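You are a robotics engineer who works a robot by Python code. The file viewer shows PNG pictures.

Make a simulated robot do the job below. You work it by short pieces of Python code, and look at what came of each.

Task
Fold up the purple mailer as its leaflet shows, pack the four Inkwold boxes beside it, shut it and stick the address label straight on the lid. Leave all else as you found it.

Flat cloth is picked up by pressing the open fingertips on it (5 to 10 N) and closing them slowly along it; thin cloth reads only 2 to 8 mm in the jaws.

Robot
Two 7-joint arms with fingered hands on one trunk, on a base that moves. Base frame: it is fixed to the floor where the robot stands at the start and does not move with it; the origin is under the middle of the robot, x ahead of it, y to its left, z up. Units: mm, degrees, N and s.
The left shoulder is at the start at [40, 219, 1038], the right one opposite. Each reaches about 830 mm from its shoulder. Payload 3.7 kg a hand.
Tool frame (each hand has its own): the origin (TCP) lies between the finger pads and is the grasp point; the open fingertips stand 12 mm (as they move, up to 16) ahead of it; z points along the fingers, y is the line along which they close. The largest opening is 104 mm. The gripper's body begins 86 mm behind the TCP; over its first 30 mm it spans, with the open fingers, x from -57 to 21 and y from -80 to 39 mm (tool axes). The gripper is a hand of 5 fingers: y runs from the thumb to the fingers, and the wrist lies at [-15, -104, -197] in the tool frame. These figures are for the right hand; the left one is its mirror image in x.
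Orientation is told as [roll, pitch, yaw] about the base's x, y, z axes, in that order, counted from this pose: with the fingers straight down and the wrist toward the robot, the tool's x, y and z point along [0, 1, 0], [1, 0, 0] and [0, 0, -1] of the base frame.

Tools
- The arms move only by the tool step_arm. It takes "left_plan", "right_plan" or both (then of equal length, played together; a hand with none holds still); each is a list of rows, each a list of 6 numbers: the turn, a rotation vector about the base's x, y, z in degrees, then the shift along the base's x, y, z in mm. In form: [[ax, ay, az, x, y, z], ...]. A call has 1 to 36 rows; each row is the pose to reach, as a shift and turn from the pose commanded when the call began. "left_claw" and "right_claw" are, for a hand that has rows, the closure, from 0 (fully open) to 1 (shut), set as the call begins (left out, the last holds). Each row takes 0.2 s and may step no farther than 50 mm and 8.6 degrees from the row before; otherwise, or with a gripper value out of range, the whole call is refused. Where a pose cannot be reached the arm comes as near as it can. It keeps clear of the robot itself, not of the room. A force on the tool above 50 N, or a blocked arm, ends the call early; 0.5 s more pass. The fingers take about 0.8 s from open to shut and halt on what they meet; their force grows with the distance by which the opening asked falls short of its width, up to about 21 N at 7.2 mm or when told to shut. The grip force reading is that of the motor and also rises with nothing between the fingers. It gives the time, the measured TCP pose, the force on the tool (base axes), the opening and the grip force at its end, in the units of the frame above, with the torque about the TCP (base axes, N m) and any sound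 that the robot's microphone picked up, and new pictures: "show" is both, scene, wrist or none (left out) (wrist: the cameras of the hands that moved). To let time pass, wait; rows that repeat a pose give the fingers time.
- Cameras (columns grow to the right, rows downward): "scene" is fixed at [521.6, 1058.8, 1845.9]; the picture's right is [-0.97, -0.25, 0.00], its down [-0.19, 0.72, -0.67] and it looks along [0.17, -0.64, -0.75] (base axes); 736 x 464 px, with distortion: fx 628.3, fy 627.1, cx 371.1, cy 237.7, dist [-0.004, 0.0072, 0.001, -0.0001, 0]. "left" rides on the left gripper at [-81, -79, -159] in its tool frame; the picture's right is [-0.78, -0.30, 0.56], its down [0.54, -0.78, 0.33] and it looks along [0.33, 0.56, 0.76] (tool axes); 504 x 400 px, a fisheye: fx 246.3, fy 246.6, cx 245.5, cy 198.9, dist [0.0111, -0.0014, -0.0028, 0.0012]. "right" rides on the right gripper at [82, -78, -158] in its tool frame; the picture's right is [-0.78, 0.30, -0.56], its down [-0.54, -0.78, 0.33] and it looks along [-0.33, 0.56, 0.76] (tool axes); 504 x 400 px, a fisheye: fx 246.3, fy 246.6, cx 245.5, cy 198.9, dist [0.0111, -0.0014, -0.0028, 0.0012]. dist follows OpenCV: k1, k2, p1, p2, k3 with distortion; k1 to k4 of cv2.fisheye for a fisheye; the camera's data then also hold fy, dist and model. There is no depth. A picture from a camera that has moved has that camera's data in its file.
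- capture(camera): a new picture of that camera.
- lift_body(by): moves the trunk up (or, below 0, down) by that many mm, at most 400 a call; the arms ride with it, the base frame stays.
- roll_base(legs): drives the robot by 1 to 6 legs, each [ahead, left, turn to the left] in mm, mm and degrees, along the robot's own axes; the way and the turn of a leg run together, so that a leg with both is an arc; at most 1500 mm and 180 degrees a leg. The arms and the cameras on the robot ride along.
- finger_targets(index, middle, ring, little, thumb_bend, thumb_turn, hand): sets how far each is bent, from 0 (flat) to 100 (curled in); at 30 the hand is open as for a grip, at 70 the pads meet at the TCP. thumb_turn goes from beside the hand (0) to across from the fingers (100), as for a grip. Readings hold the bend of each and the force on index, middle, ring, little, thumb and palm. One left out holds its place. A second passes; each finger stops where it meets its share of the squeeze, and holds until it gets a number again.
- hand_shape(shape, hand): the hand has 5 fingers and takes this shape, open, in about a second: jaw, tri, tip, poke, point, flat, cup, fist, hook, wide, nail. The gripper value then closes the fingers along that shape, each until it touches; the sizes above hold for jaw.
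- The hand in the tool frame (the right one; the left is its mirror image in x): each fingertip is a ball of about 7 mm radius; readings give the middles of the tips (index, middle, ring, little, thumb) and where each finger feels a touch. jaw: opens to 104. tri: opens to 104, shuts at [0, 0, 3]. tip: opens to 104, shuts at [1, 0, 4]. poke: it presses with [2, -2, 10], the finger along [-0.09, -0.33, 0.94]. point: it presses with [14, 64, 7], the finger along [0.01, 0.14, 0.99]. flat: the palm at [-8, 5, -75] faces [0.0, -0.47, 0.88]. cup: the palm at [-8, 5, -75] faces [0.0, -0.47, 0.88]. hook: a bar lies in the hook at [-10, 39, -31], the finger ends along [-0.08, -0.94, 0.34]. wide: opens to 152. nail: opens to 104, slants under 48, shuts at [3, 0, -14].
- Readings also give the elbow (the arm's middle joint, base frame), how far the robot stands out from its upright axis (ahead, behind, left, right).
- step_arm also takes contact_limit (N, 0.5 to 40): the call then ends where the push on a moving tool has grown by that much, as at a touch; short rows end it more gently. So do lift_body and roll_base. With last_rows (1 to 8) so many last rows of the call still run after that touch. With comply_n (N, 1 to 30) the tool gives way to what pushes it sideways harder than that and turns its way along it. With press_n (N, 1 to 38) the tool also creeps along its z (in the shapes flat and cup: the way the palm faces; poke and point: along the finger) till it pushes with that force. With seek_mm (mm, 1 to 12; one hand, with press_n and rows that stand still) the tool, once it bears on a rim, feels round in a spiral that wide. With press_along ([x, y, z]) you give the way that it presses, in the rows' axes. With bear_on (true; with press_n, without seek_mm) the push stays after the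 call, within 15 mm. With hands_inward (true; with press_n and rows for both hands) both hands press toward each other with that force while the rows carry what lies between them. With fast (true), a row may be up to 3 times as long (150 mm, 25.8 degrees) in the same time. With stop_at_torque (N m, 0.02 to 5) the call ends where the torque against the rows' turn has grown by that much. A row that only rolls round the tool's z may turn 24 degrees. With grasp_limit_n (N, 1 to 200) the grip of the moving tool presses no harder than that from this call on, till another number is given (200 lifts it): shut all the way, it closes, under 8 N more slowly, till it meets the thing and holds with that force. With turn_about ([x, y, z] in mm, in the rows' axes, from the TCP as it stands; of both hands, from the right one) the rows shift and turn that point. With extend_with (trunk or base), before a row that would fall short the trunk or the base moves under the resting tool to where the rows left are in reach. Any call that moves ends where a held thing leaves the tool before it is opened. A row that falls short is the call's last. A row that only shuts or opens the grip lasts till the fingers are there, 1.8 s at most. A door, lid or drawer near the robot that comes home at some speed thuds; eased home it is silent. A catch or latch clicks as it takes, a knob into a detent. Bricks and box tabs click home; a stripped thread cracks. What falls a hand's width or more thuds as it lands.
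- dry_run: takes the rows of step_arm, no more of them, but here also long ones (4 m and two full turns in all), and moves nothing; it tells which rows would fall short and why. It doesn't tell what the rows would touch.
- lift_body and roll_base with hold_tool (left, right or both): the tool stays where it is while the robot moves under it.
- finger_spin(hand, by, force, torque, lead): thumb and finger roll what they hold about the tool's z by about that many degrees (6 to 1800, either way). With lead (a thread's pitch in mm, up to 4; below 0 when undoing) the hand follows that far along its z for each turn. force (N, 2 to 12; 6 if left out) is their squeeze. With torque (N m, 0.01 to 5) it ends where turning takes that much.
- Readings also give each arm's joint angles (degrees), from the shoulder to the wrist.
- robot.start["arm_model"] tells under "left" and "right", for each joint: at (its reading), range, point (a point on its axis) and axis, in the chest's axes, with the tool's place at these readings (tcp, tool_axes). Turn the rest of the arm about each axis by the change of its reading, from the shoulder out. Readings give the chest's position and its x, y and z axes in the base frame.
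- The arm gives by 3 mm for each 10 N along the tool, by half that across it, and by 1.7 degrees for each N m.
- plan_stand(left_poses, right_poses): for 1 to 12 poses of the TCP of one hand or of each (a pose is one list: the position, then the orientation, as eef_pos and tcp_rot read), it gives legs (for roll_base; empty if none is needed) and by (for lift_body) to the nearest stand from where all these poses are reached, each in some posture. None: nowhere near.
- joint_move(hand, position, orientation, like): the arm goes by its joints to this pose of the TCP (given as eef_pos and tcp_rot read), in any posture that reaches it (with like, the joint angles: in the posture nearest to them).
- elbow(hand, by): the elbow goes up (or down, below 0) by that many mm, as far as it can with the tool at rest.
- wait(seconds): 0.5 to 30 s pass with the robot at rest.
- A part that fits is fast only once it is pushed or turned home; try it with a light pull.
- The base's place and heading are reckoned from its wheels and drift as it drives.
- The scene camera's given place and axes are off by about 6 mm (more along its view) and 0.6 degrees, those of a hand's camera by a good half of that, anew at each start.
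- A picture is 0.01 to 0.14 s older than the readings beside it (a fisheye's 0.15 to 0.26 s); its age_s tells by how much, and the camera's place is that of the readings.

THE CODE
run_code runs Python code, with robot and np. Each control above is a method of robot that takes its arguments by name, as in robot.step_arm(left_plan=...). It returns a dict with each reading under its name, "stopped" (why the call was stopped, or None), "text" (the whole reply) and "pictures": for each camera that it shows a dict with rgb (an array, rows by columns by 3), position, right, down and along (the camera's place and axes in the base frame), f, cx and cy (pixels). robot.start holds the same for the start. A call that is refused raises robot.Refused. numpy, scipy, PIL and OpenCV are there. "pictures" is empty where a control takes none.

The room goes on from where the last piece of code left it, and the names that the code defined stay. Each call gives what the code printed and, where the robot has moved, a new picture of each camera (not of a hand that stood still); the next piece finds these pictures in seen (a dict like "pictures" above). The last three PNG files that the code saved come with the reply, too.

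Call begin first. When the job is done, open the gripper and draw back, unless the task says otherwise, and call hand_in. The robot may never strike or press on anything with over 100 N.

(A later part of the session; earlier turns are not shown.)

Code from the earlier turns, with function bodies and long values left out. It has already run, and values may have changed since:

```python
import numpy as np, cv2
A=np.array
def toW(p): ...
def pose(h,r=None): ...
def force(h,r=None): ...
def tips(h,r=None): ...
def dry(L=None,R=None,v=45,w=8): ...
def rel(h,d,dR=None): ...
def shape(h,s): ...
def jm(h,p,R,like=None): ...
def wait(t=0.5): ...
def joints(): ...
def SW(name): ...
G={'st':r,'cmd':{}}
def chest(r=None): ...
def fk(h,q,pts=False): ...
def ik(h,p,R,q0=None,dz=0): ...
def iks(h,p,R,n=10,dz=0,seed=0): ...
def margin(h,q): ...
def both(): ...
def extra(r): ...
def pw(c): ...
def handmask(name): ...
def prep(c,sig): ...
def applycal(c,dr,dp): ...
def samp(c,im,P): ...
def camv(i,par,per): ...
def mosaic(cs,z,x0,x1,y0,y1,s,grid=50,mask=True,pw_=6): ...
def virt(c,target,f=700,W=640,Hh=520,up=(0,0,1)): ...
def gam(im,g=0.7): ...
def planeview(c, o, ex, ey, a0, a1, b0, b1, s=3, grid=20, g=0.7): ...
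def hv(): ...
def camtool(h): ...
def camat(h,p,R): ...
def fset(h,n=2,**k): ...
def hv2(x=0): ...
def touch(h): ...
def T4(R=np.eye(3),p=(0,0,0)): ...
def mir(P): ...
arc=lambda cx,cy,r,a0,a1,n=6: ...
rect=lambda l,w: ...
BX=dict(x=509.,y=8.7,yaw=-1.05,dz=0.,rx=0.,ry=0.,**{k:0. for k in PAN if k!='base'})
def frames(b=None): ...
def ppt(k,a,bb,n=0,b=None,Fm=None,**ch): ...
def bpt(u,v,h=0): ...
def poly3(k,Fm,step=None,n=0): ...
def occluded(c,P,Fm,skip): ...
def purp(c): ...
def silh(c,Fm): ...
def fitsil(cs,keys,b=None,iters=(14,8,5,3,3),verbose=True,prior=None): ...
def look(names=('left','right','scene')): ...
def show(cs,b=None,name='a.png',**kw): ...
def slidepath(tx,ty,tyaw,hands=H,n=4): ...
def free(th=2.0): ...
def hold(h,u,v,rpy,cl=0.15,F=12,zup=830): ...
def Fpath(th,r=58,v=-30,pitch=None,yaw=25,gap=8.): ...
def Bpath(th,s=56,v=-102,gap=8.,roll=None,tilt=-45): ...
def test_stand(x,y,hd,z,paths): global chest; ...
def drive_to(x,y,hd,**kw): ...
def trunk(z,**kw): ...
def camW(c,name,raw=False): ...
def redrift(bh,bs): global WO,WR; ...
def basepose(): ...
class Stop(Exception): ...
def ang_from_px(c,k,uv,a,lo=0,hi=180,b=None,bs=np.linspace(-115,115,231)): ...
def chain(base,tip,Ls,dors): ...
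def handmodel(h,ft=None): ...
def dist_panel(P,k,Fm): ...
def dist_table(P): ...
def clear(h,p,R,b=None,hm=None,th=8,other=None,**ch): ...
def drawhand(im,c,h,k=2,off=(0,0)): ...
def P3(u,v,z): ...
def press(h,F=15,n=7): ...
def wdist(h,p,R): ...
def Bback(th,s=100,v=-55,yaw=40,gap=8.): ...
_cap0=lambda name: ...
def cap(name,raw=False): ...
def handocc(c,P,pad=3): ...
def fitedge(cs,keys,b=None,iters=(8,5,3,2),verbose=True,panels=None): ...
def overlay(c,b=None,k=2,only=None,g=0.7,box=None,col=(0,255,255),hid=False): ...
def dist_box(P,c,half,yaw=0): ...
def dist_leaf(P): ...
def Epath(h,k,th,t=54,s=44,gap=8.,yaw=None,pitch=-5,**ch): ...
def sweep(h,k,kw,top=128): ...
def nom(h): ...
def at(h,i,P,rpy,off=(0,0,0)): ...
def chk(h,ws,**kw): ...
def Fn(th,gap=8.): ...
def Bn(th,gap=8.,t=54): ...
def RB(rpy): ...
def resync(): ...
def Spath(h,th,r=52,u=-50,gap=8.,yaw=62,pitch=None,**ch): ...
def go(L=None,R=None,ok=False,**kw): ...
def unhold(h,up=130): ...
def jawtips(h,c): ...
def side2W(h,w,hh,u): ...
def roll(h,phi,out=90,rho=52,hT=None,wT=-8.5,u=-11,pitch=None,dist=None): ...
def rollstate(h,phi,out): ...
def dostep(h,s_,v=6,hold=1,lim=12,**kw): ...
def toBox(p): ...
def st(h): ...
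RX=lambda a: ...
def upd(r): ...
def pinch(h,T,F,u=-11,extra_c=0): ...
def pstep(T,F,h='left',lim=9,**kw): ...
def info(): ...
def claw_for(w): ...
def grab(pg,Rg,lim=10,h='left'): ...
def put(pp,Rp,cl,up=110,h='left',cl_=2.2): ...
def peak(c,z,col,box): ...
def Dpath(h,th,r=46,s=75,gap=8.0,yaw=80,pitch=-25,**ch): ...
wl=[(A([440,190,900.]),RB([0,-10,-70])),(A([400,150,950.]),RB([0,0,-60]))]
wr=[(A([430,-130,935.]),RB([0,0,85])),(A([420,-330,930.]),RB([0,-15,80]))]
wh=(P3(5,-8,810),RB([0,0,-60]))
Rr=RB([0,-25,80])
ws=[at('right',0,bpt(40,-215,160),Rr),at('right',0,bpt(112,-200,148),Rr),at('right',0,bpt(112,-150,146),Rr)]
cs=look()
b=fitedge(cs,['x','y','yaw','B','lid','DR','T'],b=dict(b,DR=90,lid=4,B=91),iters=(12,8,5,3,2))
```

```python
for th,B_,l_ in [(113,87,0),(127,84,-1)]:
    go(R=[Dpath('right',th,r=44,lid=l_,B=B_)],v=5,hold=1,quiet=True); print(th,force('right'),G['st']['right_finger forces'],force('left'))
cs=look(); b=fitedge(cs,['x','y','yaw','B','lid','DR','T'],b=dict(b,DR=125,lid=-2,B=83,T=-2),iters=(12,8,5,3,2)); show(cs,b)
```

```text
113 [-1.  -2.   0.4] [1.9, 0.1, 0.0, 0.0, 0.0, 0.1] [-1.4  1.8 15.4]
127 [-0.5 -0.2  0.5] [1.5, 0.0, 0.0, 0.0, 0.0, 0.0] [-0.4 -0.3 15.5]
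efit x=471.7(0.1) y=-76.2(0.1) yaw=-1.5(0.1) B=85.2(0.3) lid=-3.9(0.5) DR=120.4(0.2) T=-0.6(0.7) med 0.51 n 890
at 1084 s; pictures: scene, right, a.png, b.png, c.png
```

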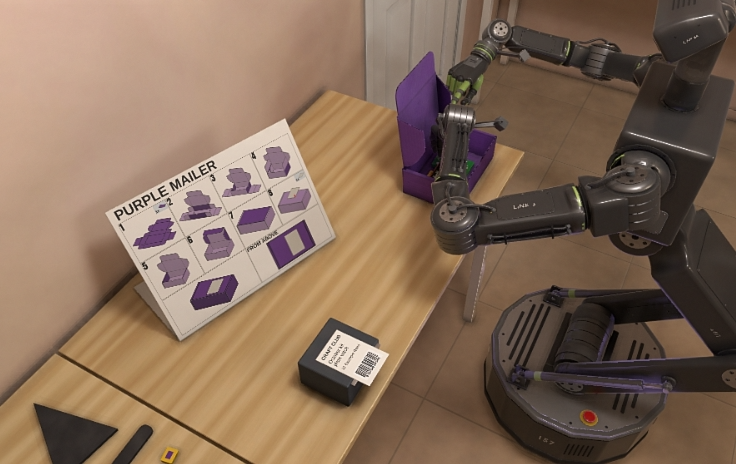

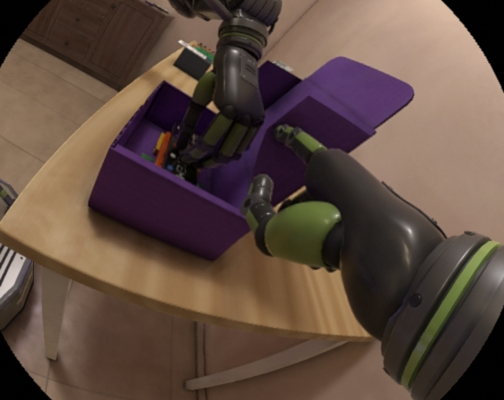

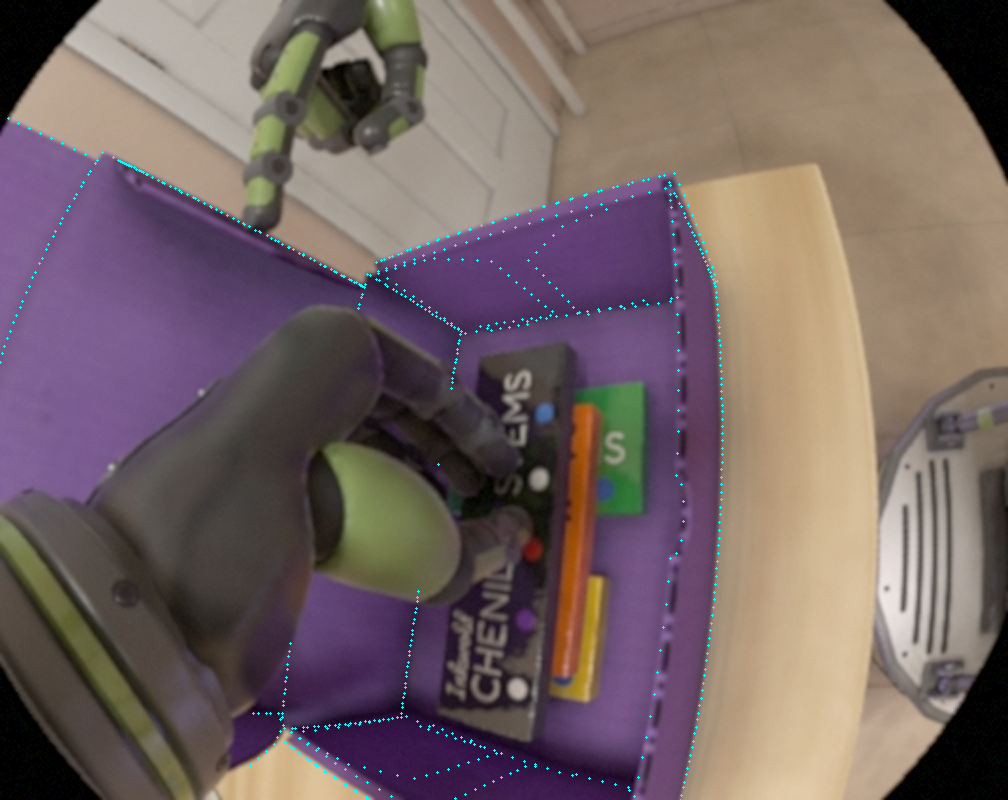

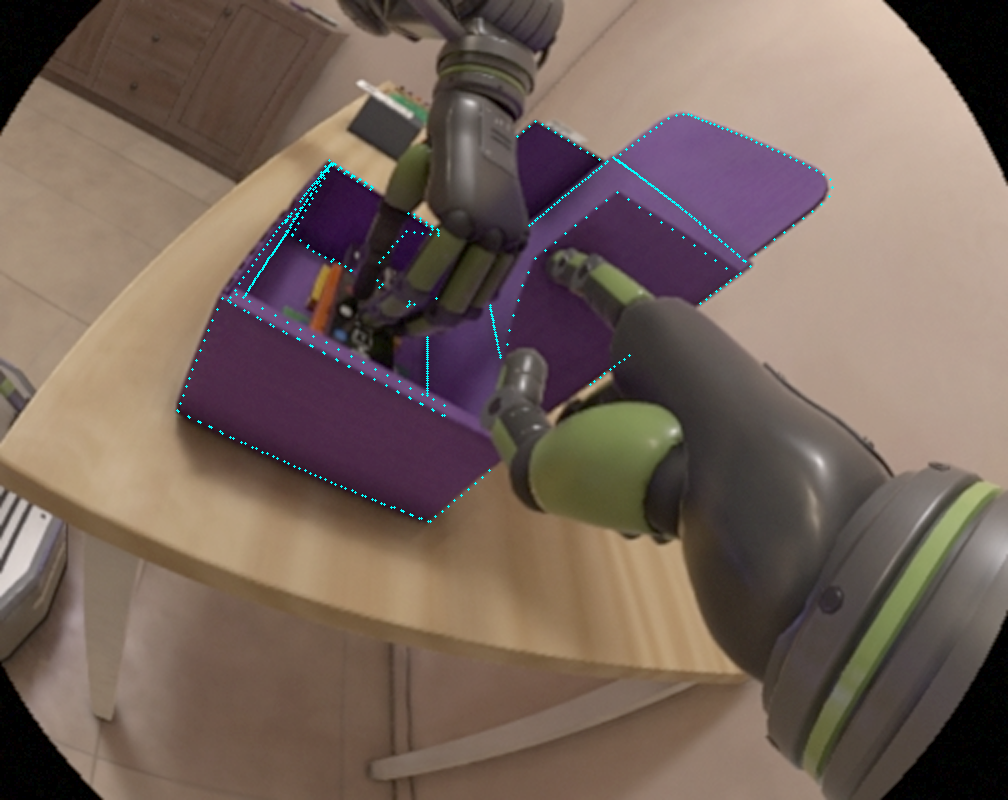

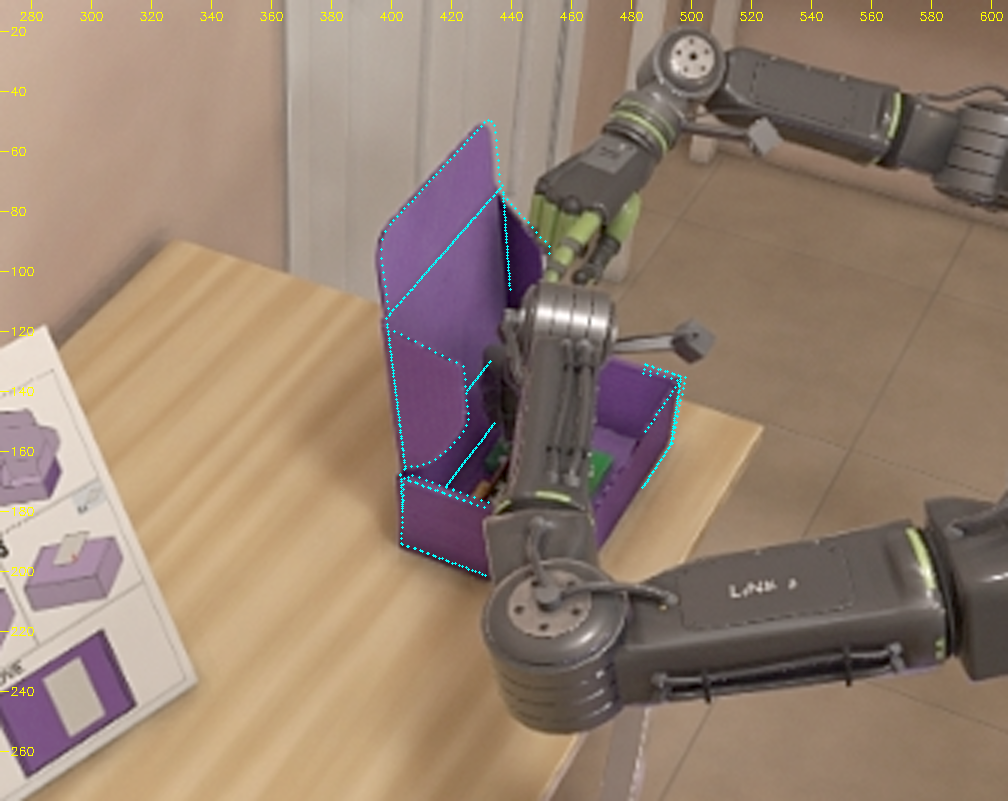

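```python
go(R=[Dpath('right',131,r=44,lid=-2,B=84)],v=5,hold=1,quiet=True); print(force('right'),G['st']['right_finger forces'])
go(R=[Dpath('right',105,r=44,lid=0,B=85),Dpath('right',85,lid=0,B=85,gap=20)],v=8,hold=1,quiet=True)
go(R=[rel('right',[-15,-50,10])],v=20,hold=2,quiet=True)
cs=look(); b=fitedge(cs,['x','y','yaw','B','lid','DR','DL','T'],b=dict(b,DR=88,lid=-1,B=85),iters=(10,8,5,3,2)); show(cs,b)
```

```text
[-0.8 -2.2 -0.3] [2.0, 0.0, 0.0, 0.0, 0.0, 0.1]
efit x=470.1(0.1) y=-76.4(0.2) yaw=-1.4(0.1) B=84.1(0.3) lid=-0.7(0.5) DR=87.9(0.3) DL=86.9(1.4) T=-3.6(0.8) med 0.49 n 904
at 1088 s; pictures: scene, right, a.png, b.png, c.png
```

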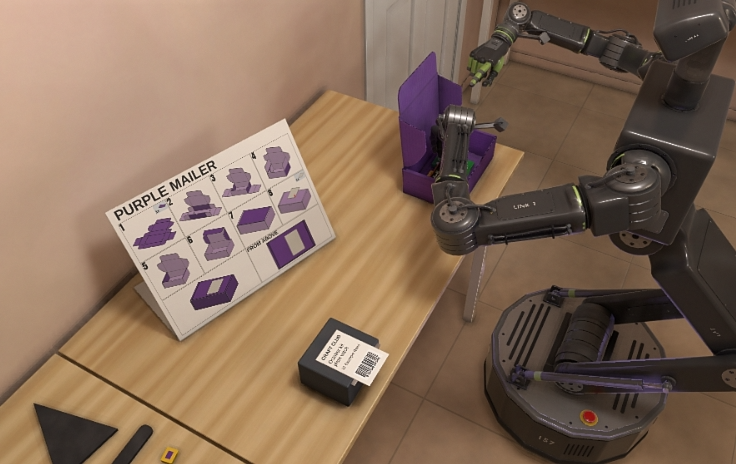

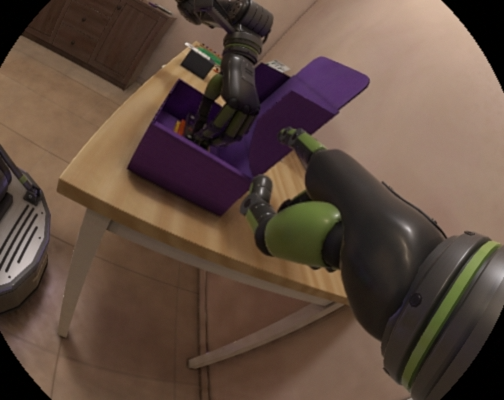

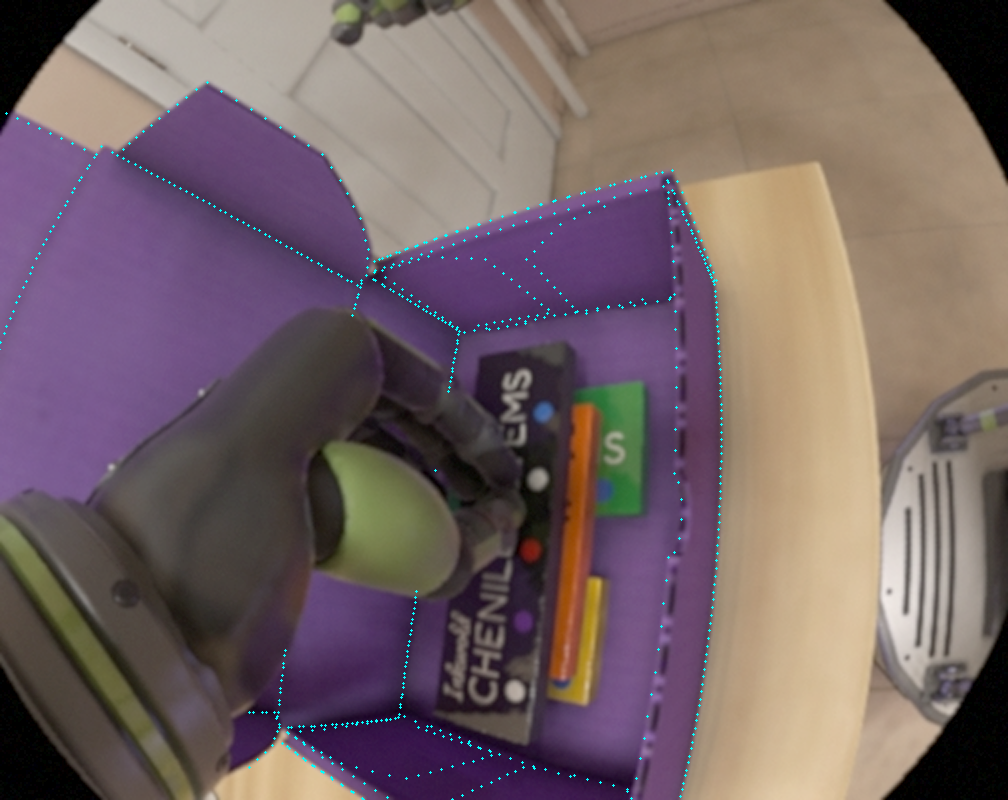

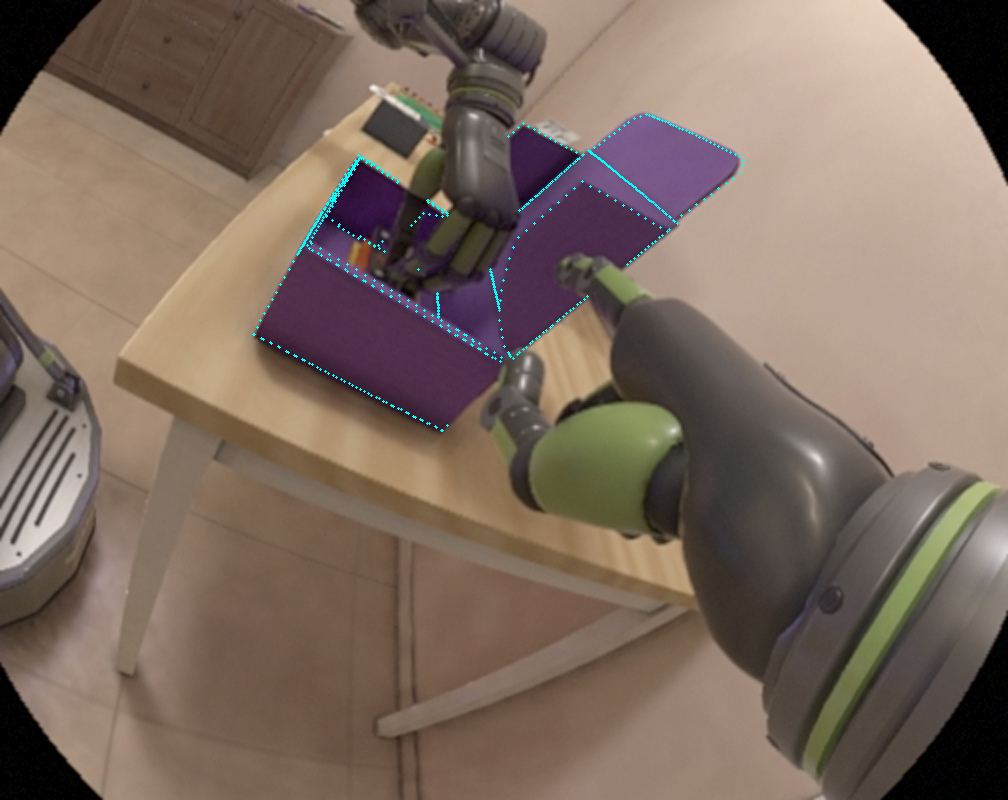

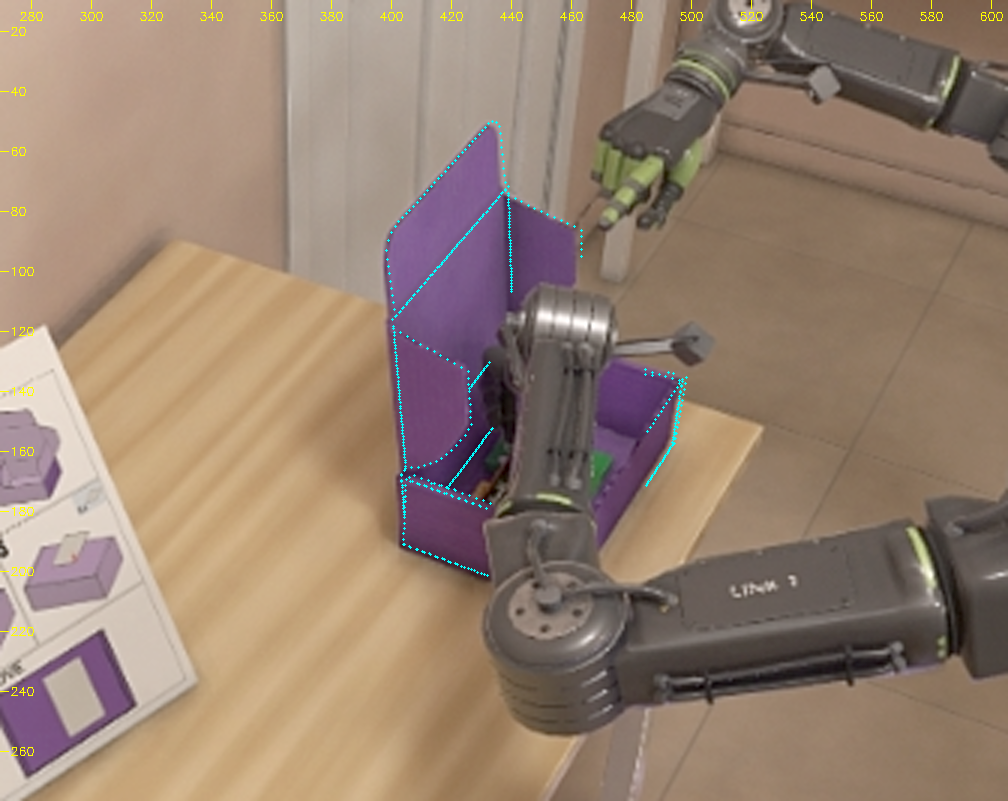

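```python
BX.update({k:b[k] for k in ['x','y','yaw','B','lid','DL','DR','T']})
touch('left'); print(G['st']['left_gripper_width'])
wr=[(A([450,-340,900.]),RB([0,-15,75])),(A([400,-330,960.]),RB([0,0,50]))]
chk('right',wr); go(R=wr,v=25,w=5,quiet=True)
unhold('left',70)
wl=[(P3(-45,20,905),RB([0,0,-60])),(P3(-60,190,905),RB([0,-5,-85]))]
chk('left',wl); go(L=wl,v=25,w=5)
shape('left','point'); wait(1.0); nom('left')
shape('right','jaw'); go(R=[rel('right',[0,0,0])],rc=0.7,hold=5,quiet=True); nom('right')
cs=look(); b=fitedge(cs,['x','y','yaw','F','B','lid','DR','DL','T']); show(cs,b)
```

```text
left index tool [-9.1, 6.5, 10.0] W [466.6 -95.4 798.9]
  left middle tool [7.1, 7.9, 10.4] W [481.4 -88.8 798.5]
  left thumb tool [-4.1, -9.2, 10.1] W [463.4 -79.2 798.6]
12.9
right clear: {}
   wrist dist 344 468
  >> stopped in row 3 (left hand): the held thing left the tool; the commanded pose is now the measured one
L p [472.1 -83.5 828.1] rpy [ -0.1   0.1 -61.2] F [ 0.3  0.6 -0.3] err [0. 0. 0.] w 13.7 ff [0.1, 0.0, 0.1, 0.0, 0.1, 0.0]
left clear: {}
   wrist dist 353 395
L p [415.1 114.7 905.7] rpy [  0.1  -5.2 -86.7] F [-0.4 -0.4 -0.2] err [ 0.5 -0.2  0.7] w 13.7 ff [0.0, 0.0, 0.0, 0.1, 0.1, 0.0]
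left tips [[-13.4, 62.5, -0.1], [9.5, -7.6, -57.5], [24.5, -10.2, -63.1], [37.6, -10.4, -67.4], [-17.9, 30.7, -27.5]]
right tips [[6.0, 22.9, 4.4], [-12.1, 22.6, 3.7], [-27.0, 22.8, 0.0], [-42.2, 25.8, -11.6], [0.2, -22.8, 3.0]]
efit x=471.6(0.2) y=-76.7(0.2) yaw=-1.3(0.1) F=91.0(0.3) B=83.9(0.4) lid=-1.5(0.6) DR=88.8(0.6) DL=89.8(1.1) T=-0.4(0.8) med 0.47 n 1180
at 1104 s; pictures: scene, right, left, a.png, b.png, c.png
```

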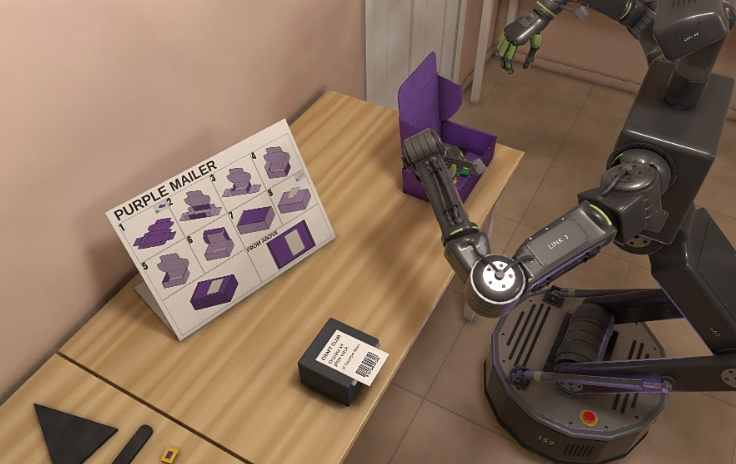

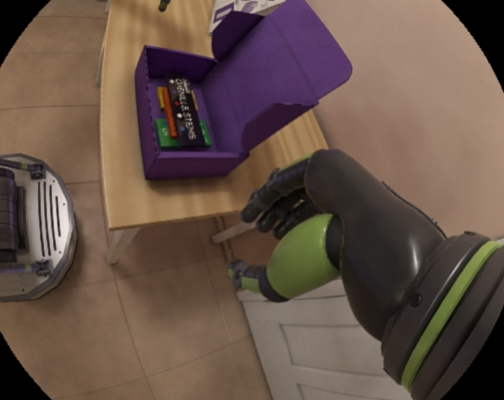

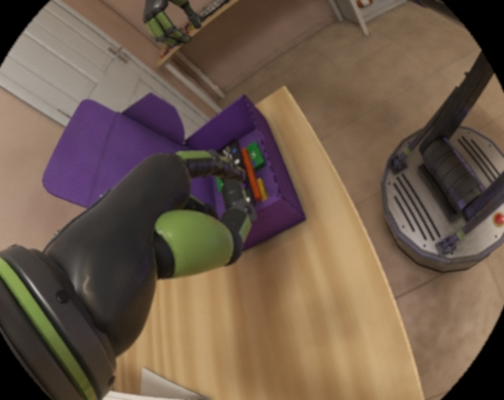

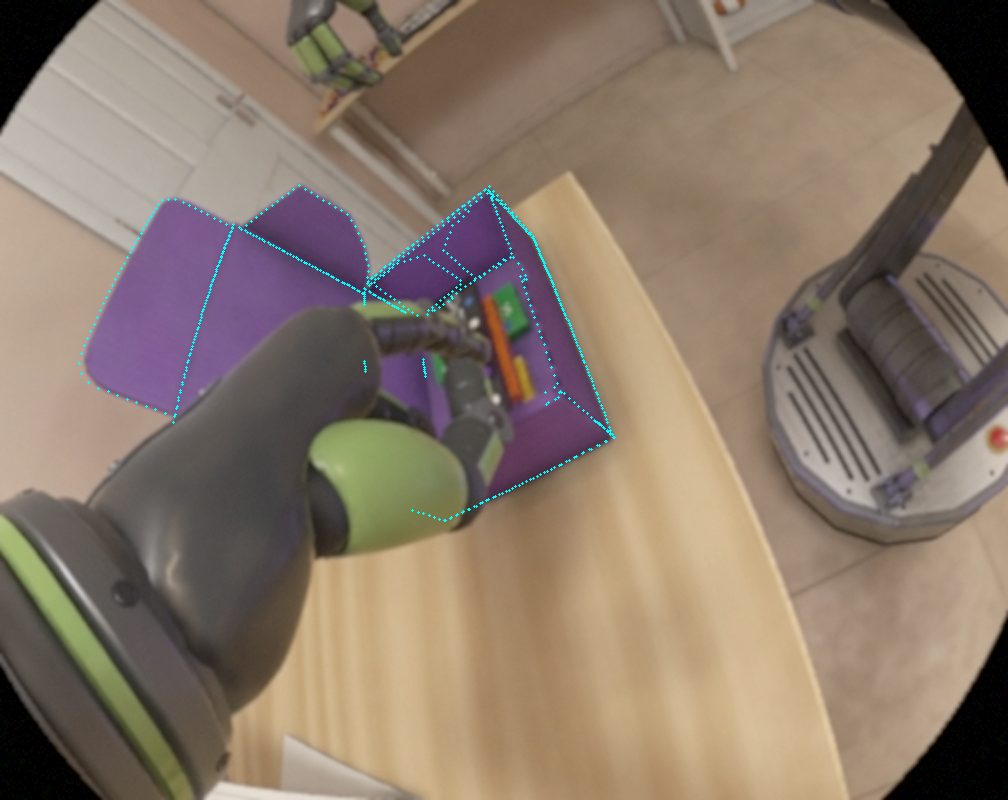

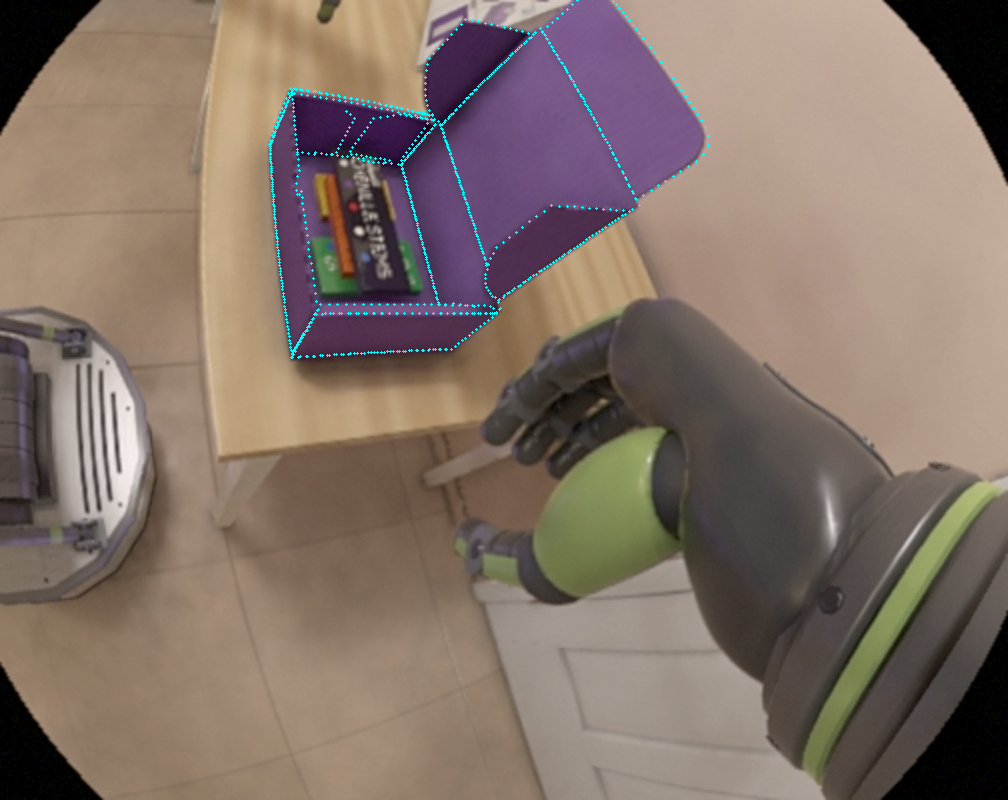

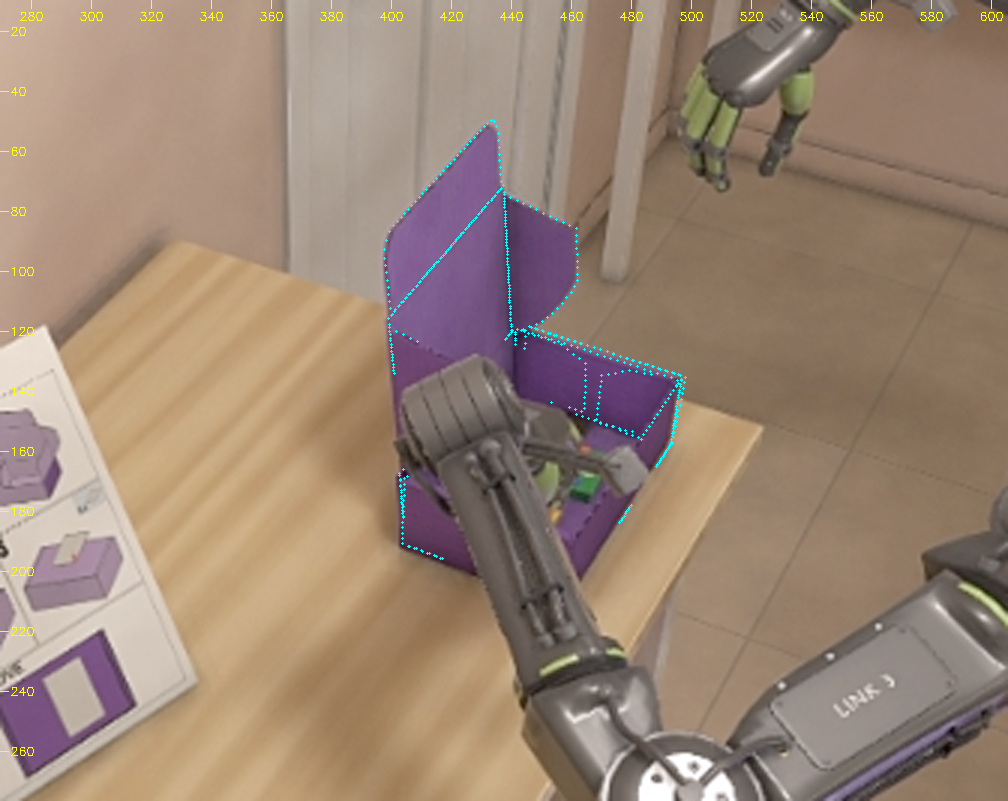

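```python
BX.update({k:b[k] for k in ['x','y','yaw','B','lid','DL','DR','T']}); BX['F']=90.5
def Tpath(T,lid,B,lead=8,r=48,v=-12,n=0):
    P=ppt('T',r,v,n,T=T,lid=lid,B=B); R=RB([0,-(B+lid+T-90)-lead,0])
    return (P-R@A([0,0,3.5]),R)
wH=at('left',0,bpt(-35,113.2,74.5+7.5),RB([0,-5,-90]))
print(clear('left',*wH,th=15),wdist('left',*wH))
TS=[(BX['T'],BX['lid'],BX['B'],0),(12,-3,84,10),(25,-4,84,12),(40,-5,84,12),(55,-5,84,10),(70,-5,84,8),(85,-5,84,5),(102,-5,84,2)]
hm=handmodel('right',jawtips('right',1.0))
for T_,l_,B_,ld in TS:
    w_=Tpath(T_,l_,B_,ld); print(T_,toBox(w_[0]).round(0),round(wdist('right',*w_)),(w_[0]+w_[1]@A([-15,-104,-197])).round(0),str(clear('right',*w_,hm=hm,th=10,T=T_,lid=l_,B=B_))[:150])
w0=Tpath(*TS[0]); wr=[(A([420,-200,1080.]),RB([0,0,20])),(w0[0]+[0,0,55],w0[1])]
chk('right',wr); print(dry(R=wr+[Tpath(*t) for t in TS],v=80,w=15)['text'][:200])
```

```text
FL~index3:6 L~index3:2 Lb~index3:1 Li~index3:2 430.1307067383632
-0.35374175661492985 [109. -12. 266.] 531 [ 504. -104. 1238.] T~index3:-1 T~middle3:-1 T~thumb3:-1
12 [102. -12. 266.] 452 [ 427. -103. 1196.] T~middle3:-1 T~index3:-1 T~little3:-1
25 [ 93. -12. 264.] 403 [ 382. -102. 1154.] T~little3:-1 T~index3:-1 T~middle3:-1
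40 [ 84. -12. 259.] 364 [ 348. -101. 1101.] T~little3:-1 T~index3:-1 T~middle3:-1
55 [ 74. -12. 251.] 343 [ 324. -100. 1044.] T~index3:-1 T~middle3:-1 T~little3:-1
70 [ 65. -12. 240.] 344 [ 315. -100.  983.] T~index3:-1 T~middle3:-1 T~ring3:-1
85 [ 60. -12. 228.] 364 [ 318. -100.  925.] T~index3:-1 T~middle3:-1 T~thumb3:-0
102 [ 58. -12. 213.] 407 [ 338. -101.  860.] T~index3:-1 T~middle3:-1 T~thumb3:-0
right clear: {}
   wrist dist 334 552
every row is in reach
right fingertips at the last pose, as now bent (base frame): [[696.0, -199.0, 998.0], [692.0, -216.0, 998.0], [684.0, -230.0, 998.0], [668.0, -242.0, 1000.0], [696.0, -206.0, 952.0]]
every row is in reach
right fingertips at the last pose, as now bent (base frame): [[696.0, -199.0, 998.0], [692.0, -216.0, 998.0], [684.0, -230.0, 998.0], [668.0, -242.0, 1000.0], [696.0, -206.0, 952
at 1104 s; pictures: scene
```

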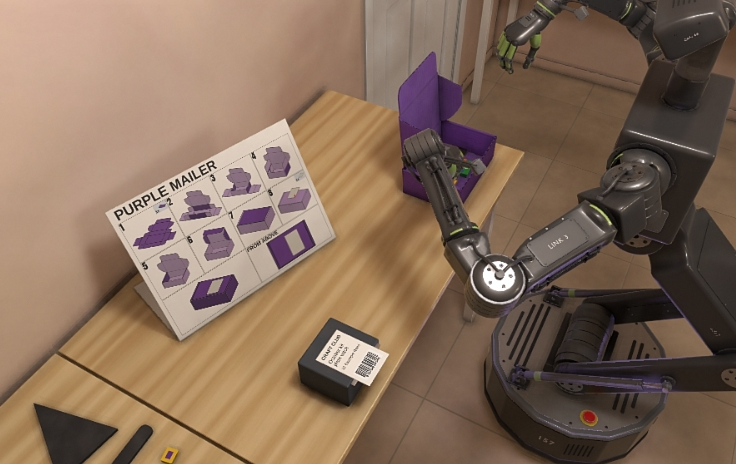

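```python
ws=[(wH[0]+[0,0,30],wH[1]),(wH[0]+[0,0,9],wH[1])]
go(L=ws,v=15,w=4,hold=2,quiet=True); print(toBox(tips('left')[0]).round(1))
e=toBox(tips('left')[0]); go(L=[rel('left',[0,113.2-e[1],0])],v=5,hold=1,quiet=True); print(toBox(tips('left')[0]).round(1))
go(L=[rel('left',[0,0,-16])],v=4,contact_limit=2.5); touch('left')
press('left',14,8); print(toBox(tips('left')[0]).round(1))
go(R=wr,v=28,w=6,hold=1); print(G['st']['right_joint angles'])
cs=look(); b=fitedge(cs,['x','y','yaw','B','lid','T']); show(cs,b)
```

```text
[-34.7 112.9  90.1]
[-35.1 112.8  90.4]
  >> stopped in row 4 (left hand): the force on the tool changed by as much as was asked; the commanded pose now lies on the row's line, as far along as the tool got
L p [452.5  99.  834.8] rpy [ -0.2  -5.3 -91. ] F [0.6 0.8 1.4] err [0. 0. 0.] w 0.1 ff [1.8, 0.0, 0.0, 0.0, 0.0, 0.0]
  left index tool [-14.6, 63.1, 5.8] W [436.8  36.  834.9]
L p [453.2 100.3 833.3] rpy [  0.  -7. -91.] F [-0.5  1.9 13.1] err [0. 0. 0.] w 0.1 ff [13.9, 0.0, 0.0, 0.0, 0.0, 0.0]
  left index tool [-13.9, 64.8, 3.8] W [438.2  35.8 837.4]
[-36.  113.   79.3]
R p [ 578.9  -88.9 1082.2] rpy [-0.3  7.9 -1.4] F [-0.5 -0.2  0.1] err [-1.   2.4 -0.8] w 32.1 ff [0.1, 0.0, 0.0, 0.0, 0.0, 0.0]
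[108.5, 5.6, -72.3, 58.4, 71.9, -98.5, 49.6]
efit x=472.4(0.1) y=-76.7(0.2) yaw=-1.1(0.1) B=88.7(0.4) lid=-8.3(0.7) T=3.9(0.7) med 0.48 n 1192
at 1113 s; pictures: scene, right, left, a.png, b.png, c.png
```

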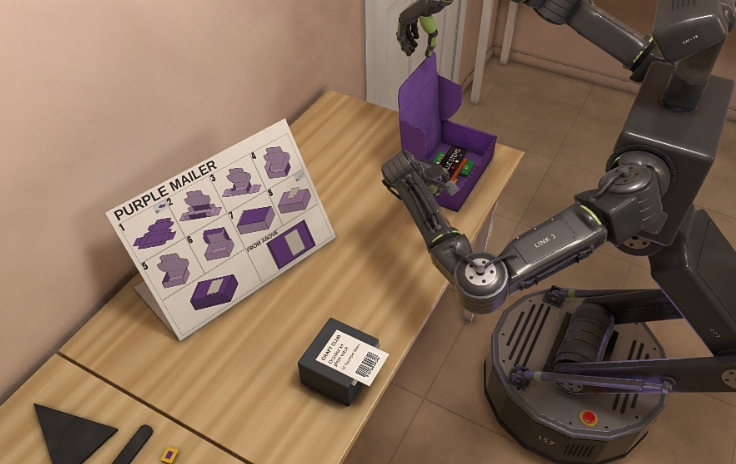

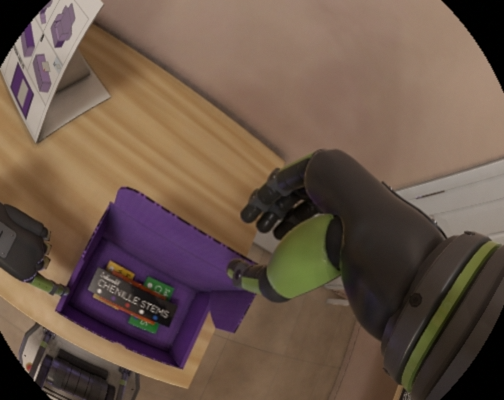

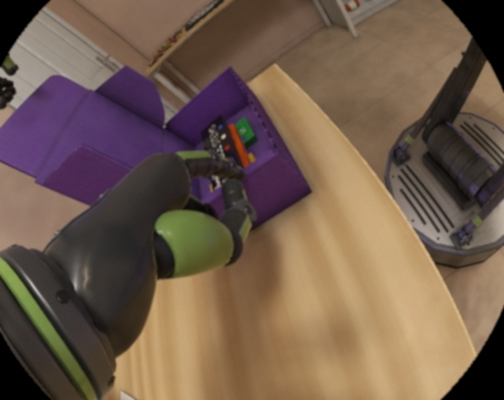

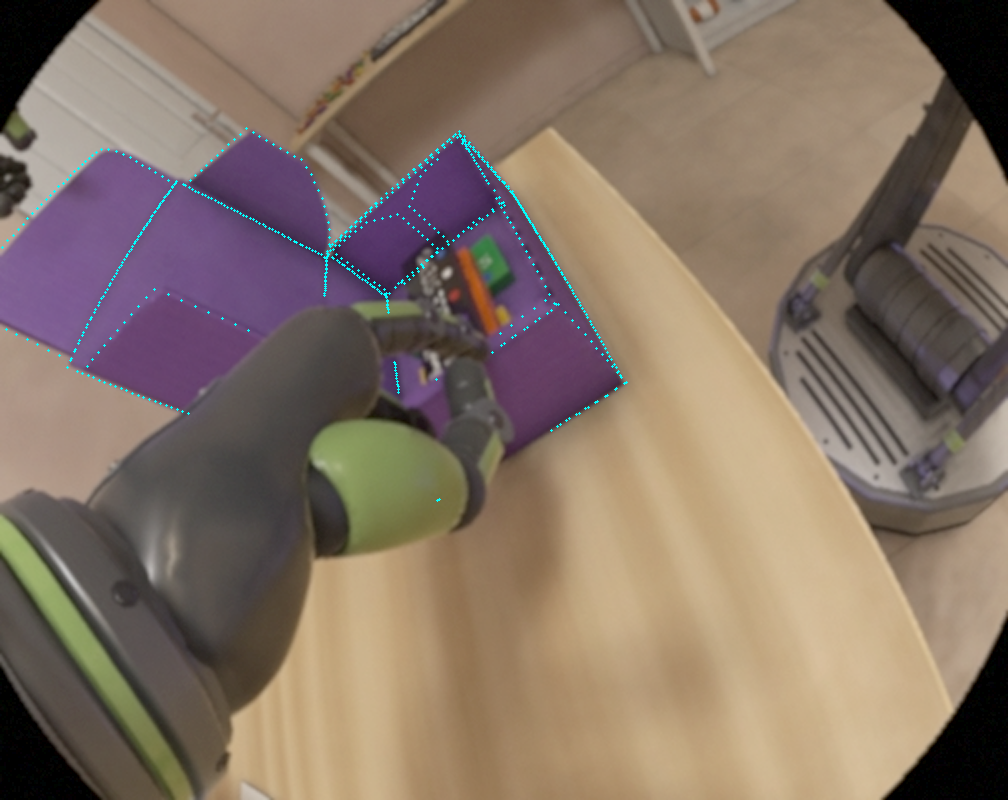

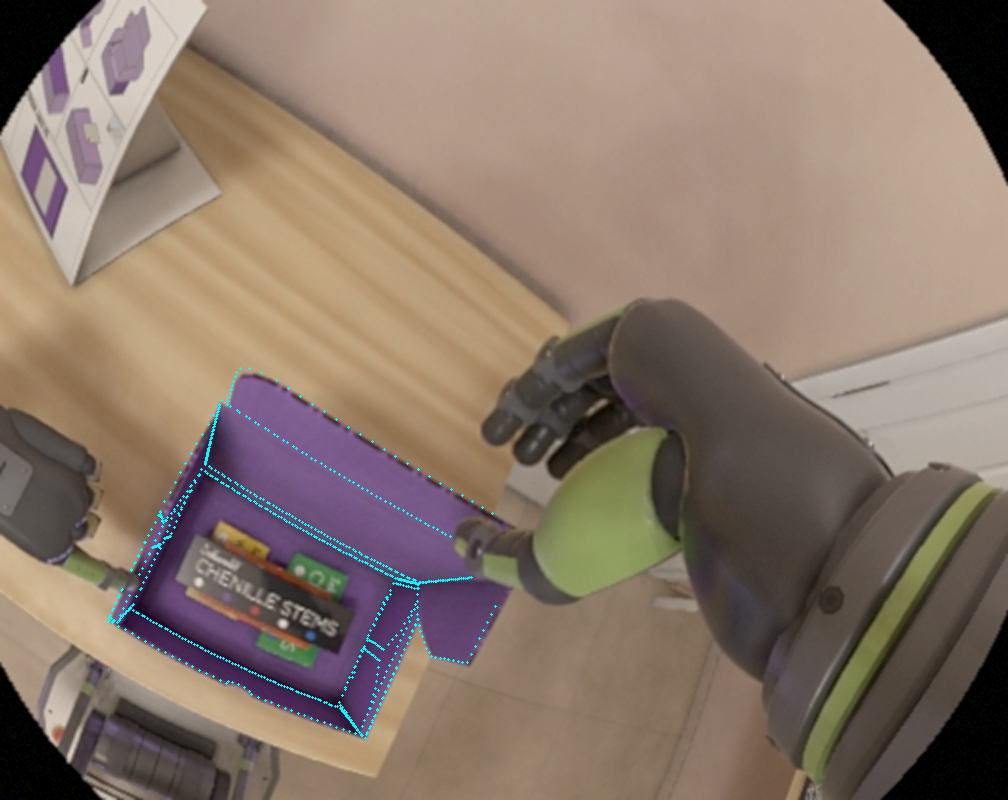

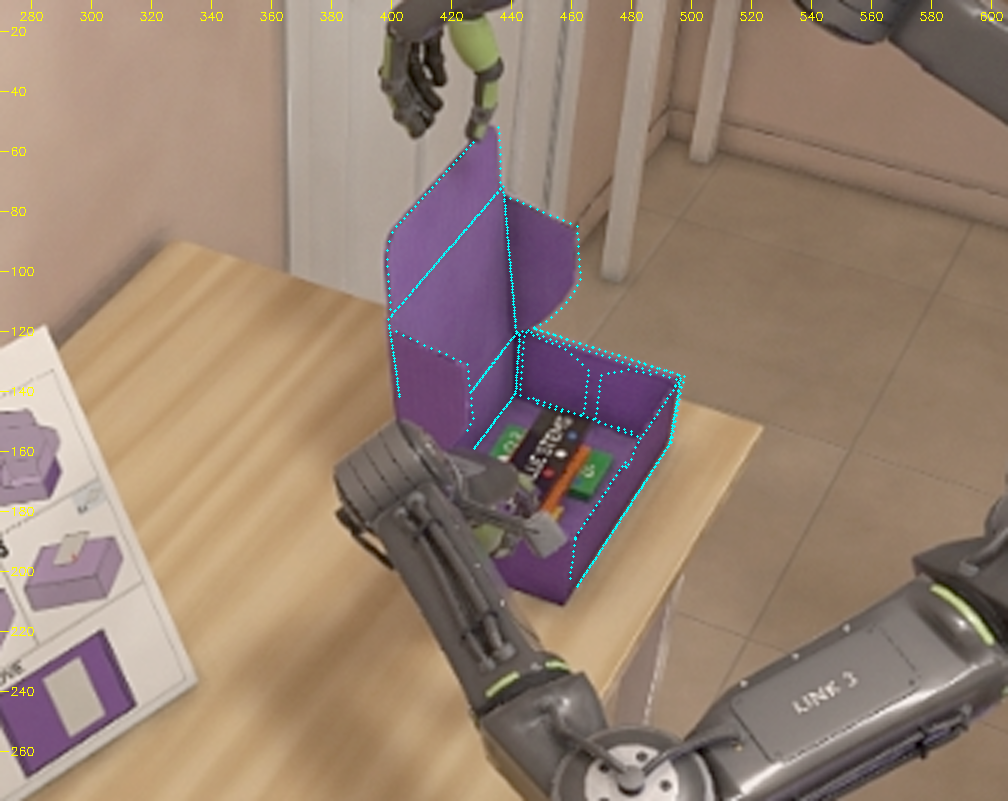

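```python
print(dry(R=[Tpath(*t) for t in TS],v=80,w=15)['text'][:50])
go(R=[w0],v=10,hold=1); touch('right')
go(R=[w0],rc=1.0,hold=5,grasp_limit_n=14); touch('right')
for t in TS[1:4]:
    go(R=[Tpath(*t)],v=6,w=3,hold=1,quiet=True); r=G['st']; print(t,force('right'),r['right_finger forces'],r['right_gripper_width'],pose('right')[0]-Tpath(*t)[0],force('left'))
    if np.linalg.norm(force('right'))>10: break
cs=look(); b=fitedge(cs,['x','y','yaw','B','lid','T'],b=dict(BX,T=40,lid=-5,B=84),iters=(12,8,5,3,2)); show(cs,b)
```

```text
every row is in reach
right fingertips at the last pose, as now bent (base frame): [[696.0, -199.0, 998.0], [692.0, -216.0, 998.0], [684.0, -230.0, 998.0], [669.0, -242.0, 1000.0], [696.0, -205.0, 952.0]]
every row is in reach
right fingertips at the last
R p [ 579.1  -92.  1029.1] rpy [-0.3  7.9 -1.4] F [-0.1  0.5  0.7] err [-0.9 -0.8  1.1] w 32.1 ff [0.0, 0.0, 0.0, 0.1, 0.0, 0.0]
right no touch
R p [ 578.8  -92.  1028.9] rpy [-0.3  7.8 -1. ] F [-0.4 -0.4 -0.2] err [-1.1 -0.7  0.9] w 0.0 ff [5.7, 2.4, 3.0, 1.3, 12.6, 0.1]
  right index tool [5.3, -2.2, 4.3] W [ 576.2  -86.6 1024.9]
  right middle tool [-10.6, -2.4, 3.0] W [ 575.9 -102.5 1026.3]
  right ring tool [-27.7, -1.3, 1.6] W [ 576.9 -119.6 1027.6]
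  right little tool [-42.8, -3.4, -12.2] W [ 576.4 -134.7 1041.7]
  right thumb tool [-0.4, -5.1, 2.1] W [ 573.5  -92.3 1027.5]
(12, -3, 84, 10) [-0.9 -1.   4. ] [4.6, 1.7, 2.8, 6.7, 16.7, 0.0] 0.0 [-1.2 -1.   1.5] [ 0.6  2.2 14.4]
(25, -4, 84, 12) [-0.7 -2.3  6.3] [5.4, 2.4, 3.5, 7.4, 18.4, 0.0] 0.0 [-1.8 -1.5  4.1] [ 0.9  0.8 13.9]
(40, -5, 84, 12) [-1.  -1.6  6.5] [6.0, 2.0, 4.0, 6.5, 16.8, 0.0] 0.0 [-2.5 -0.6  4.1] [ 1.4  0.8 13.5]
efit x=471.8(0.1) y=-76.5(0.1) yaw=-2.1(0.1) B=84.7(0.3) lid=-3.8(0.5) T=34.8(0.4) med 0.49 n 967
at 1123 s; pictures: scene, right, left, a.png, b.png, c.png
```

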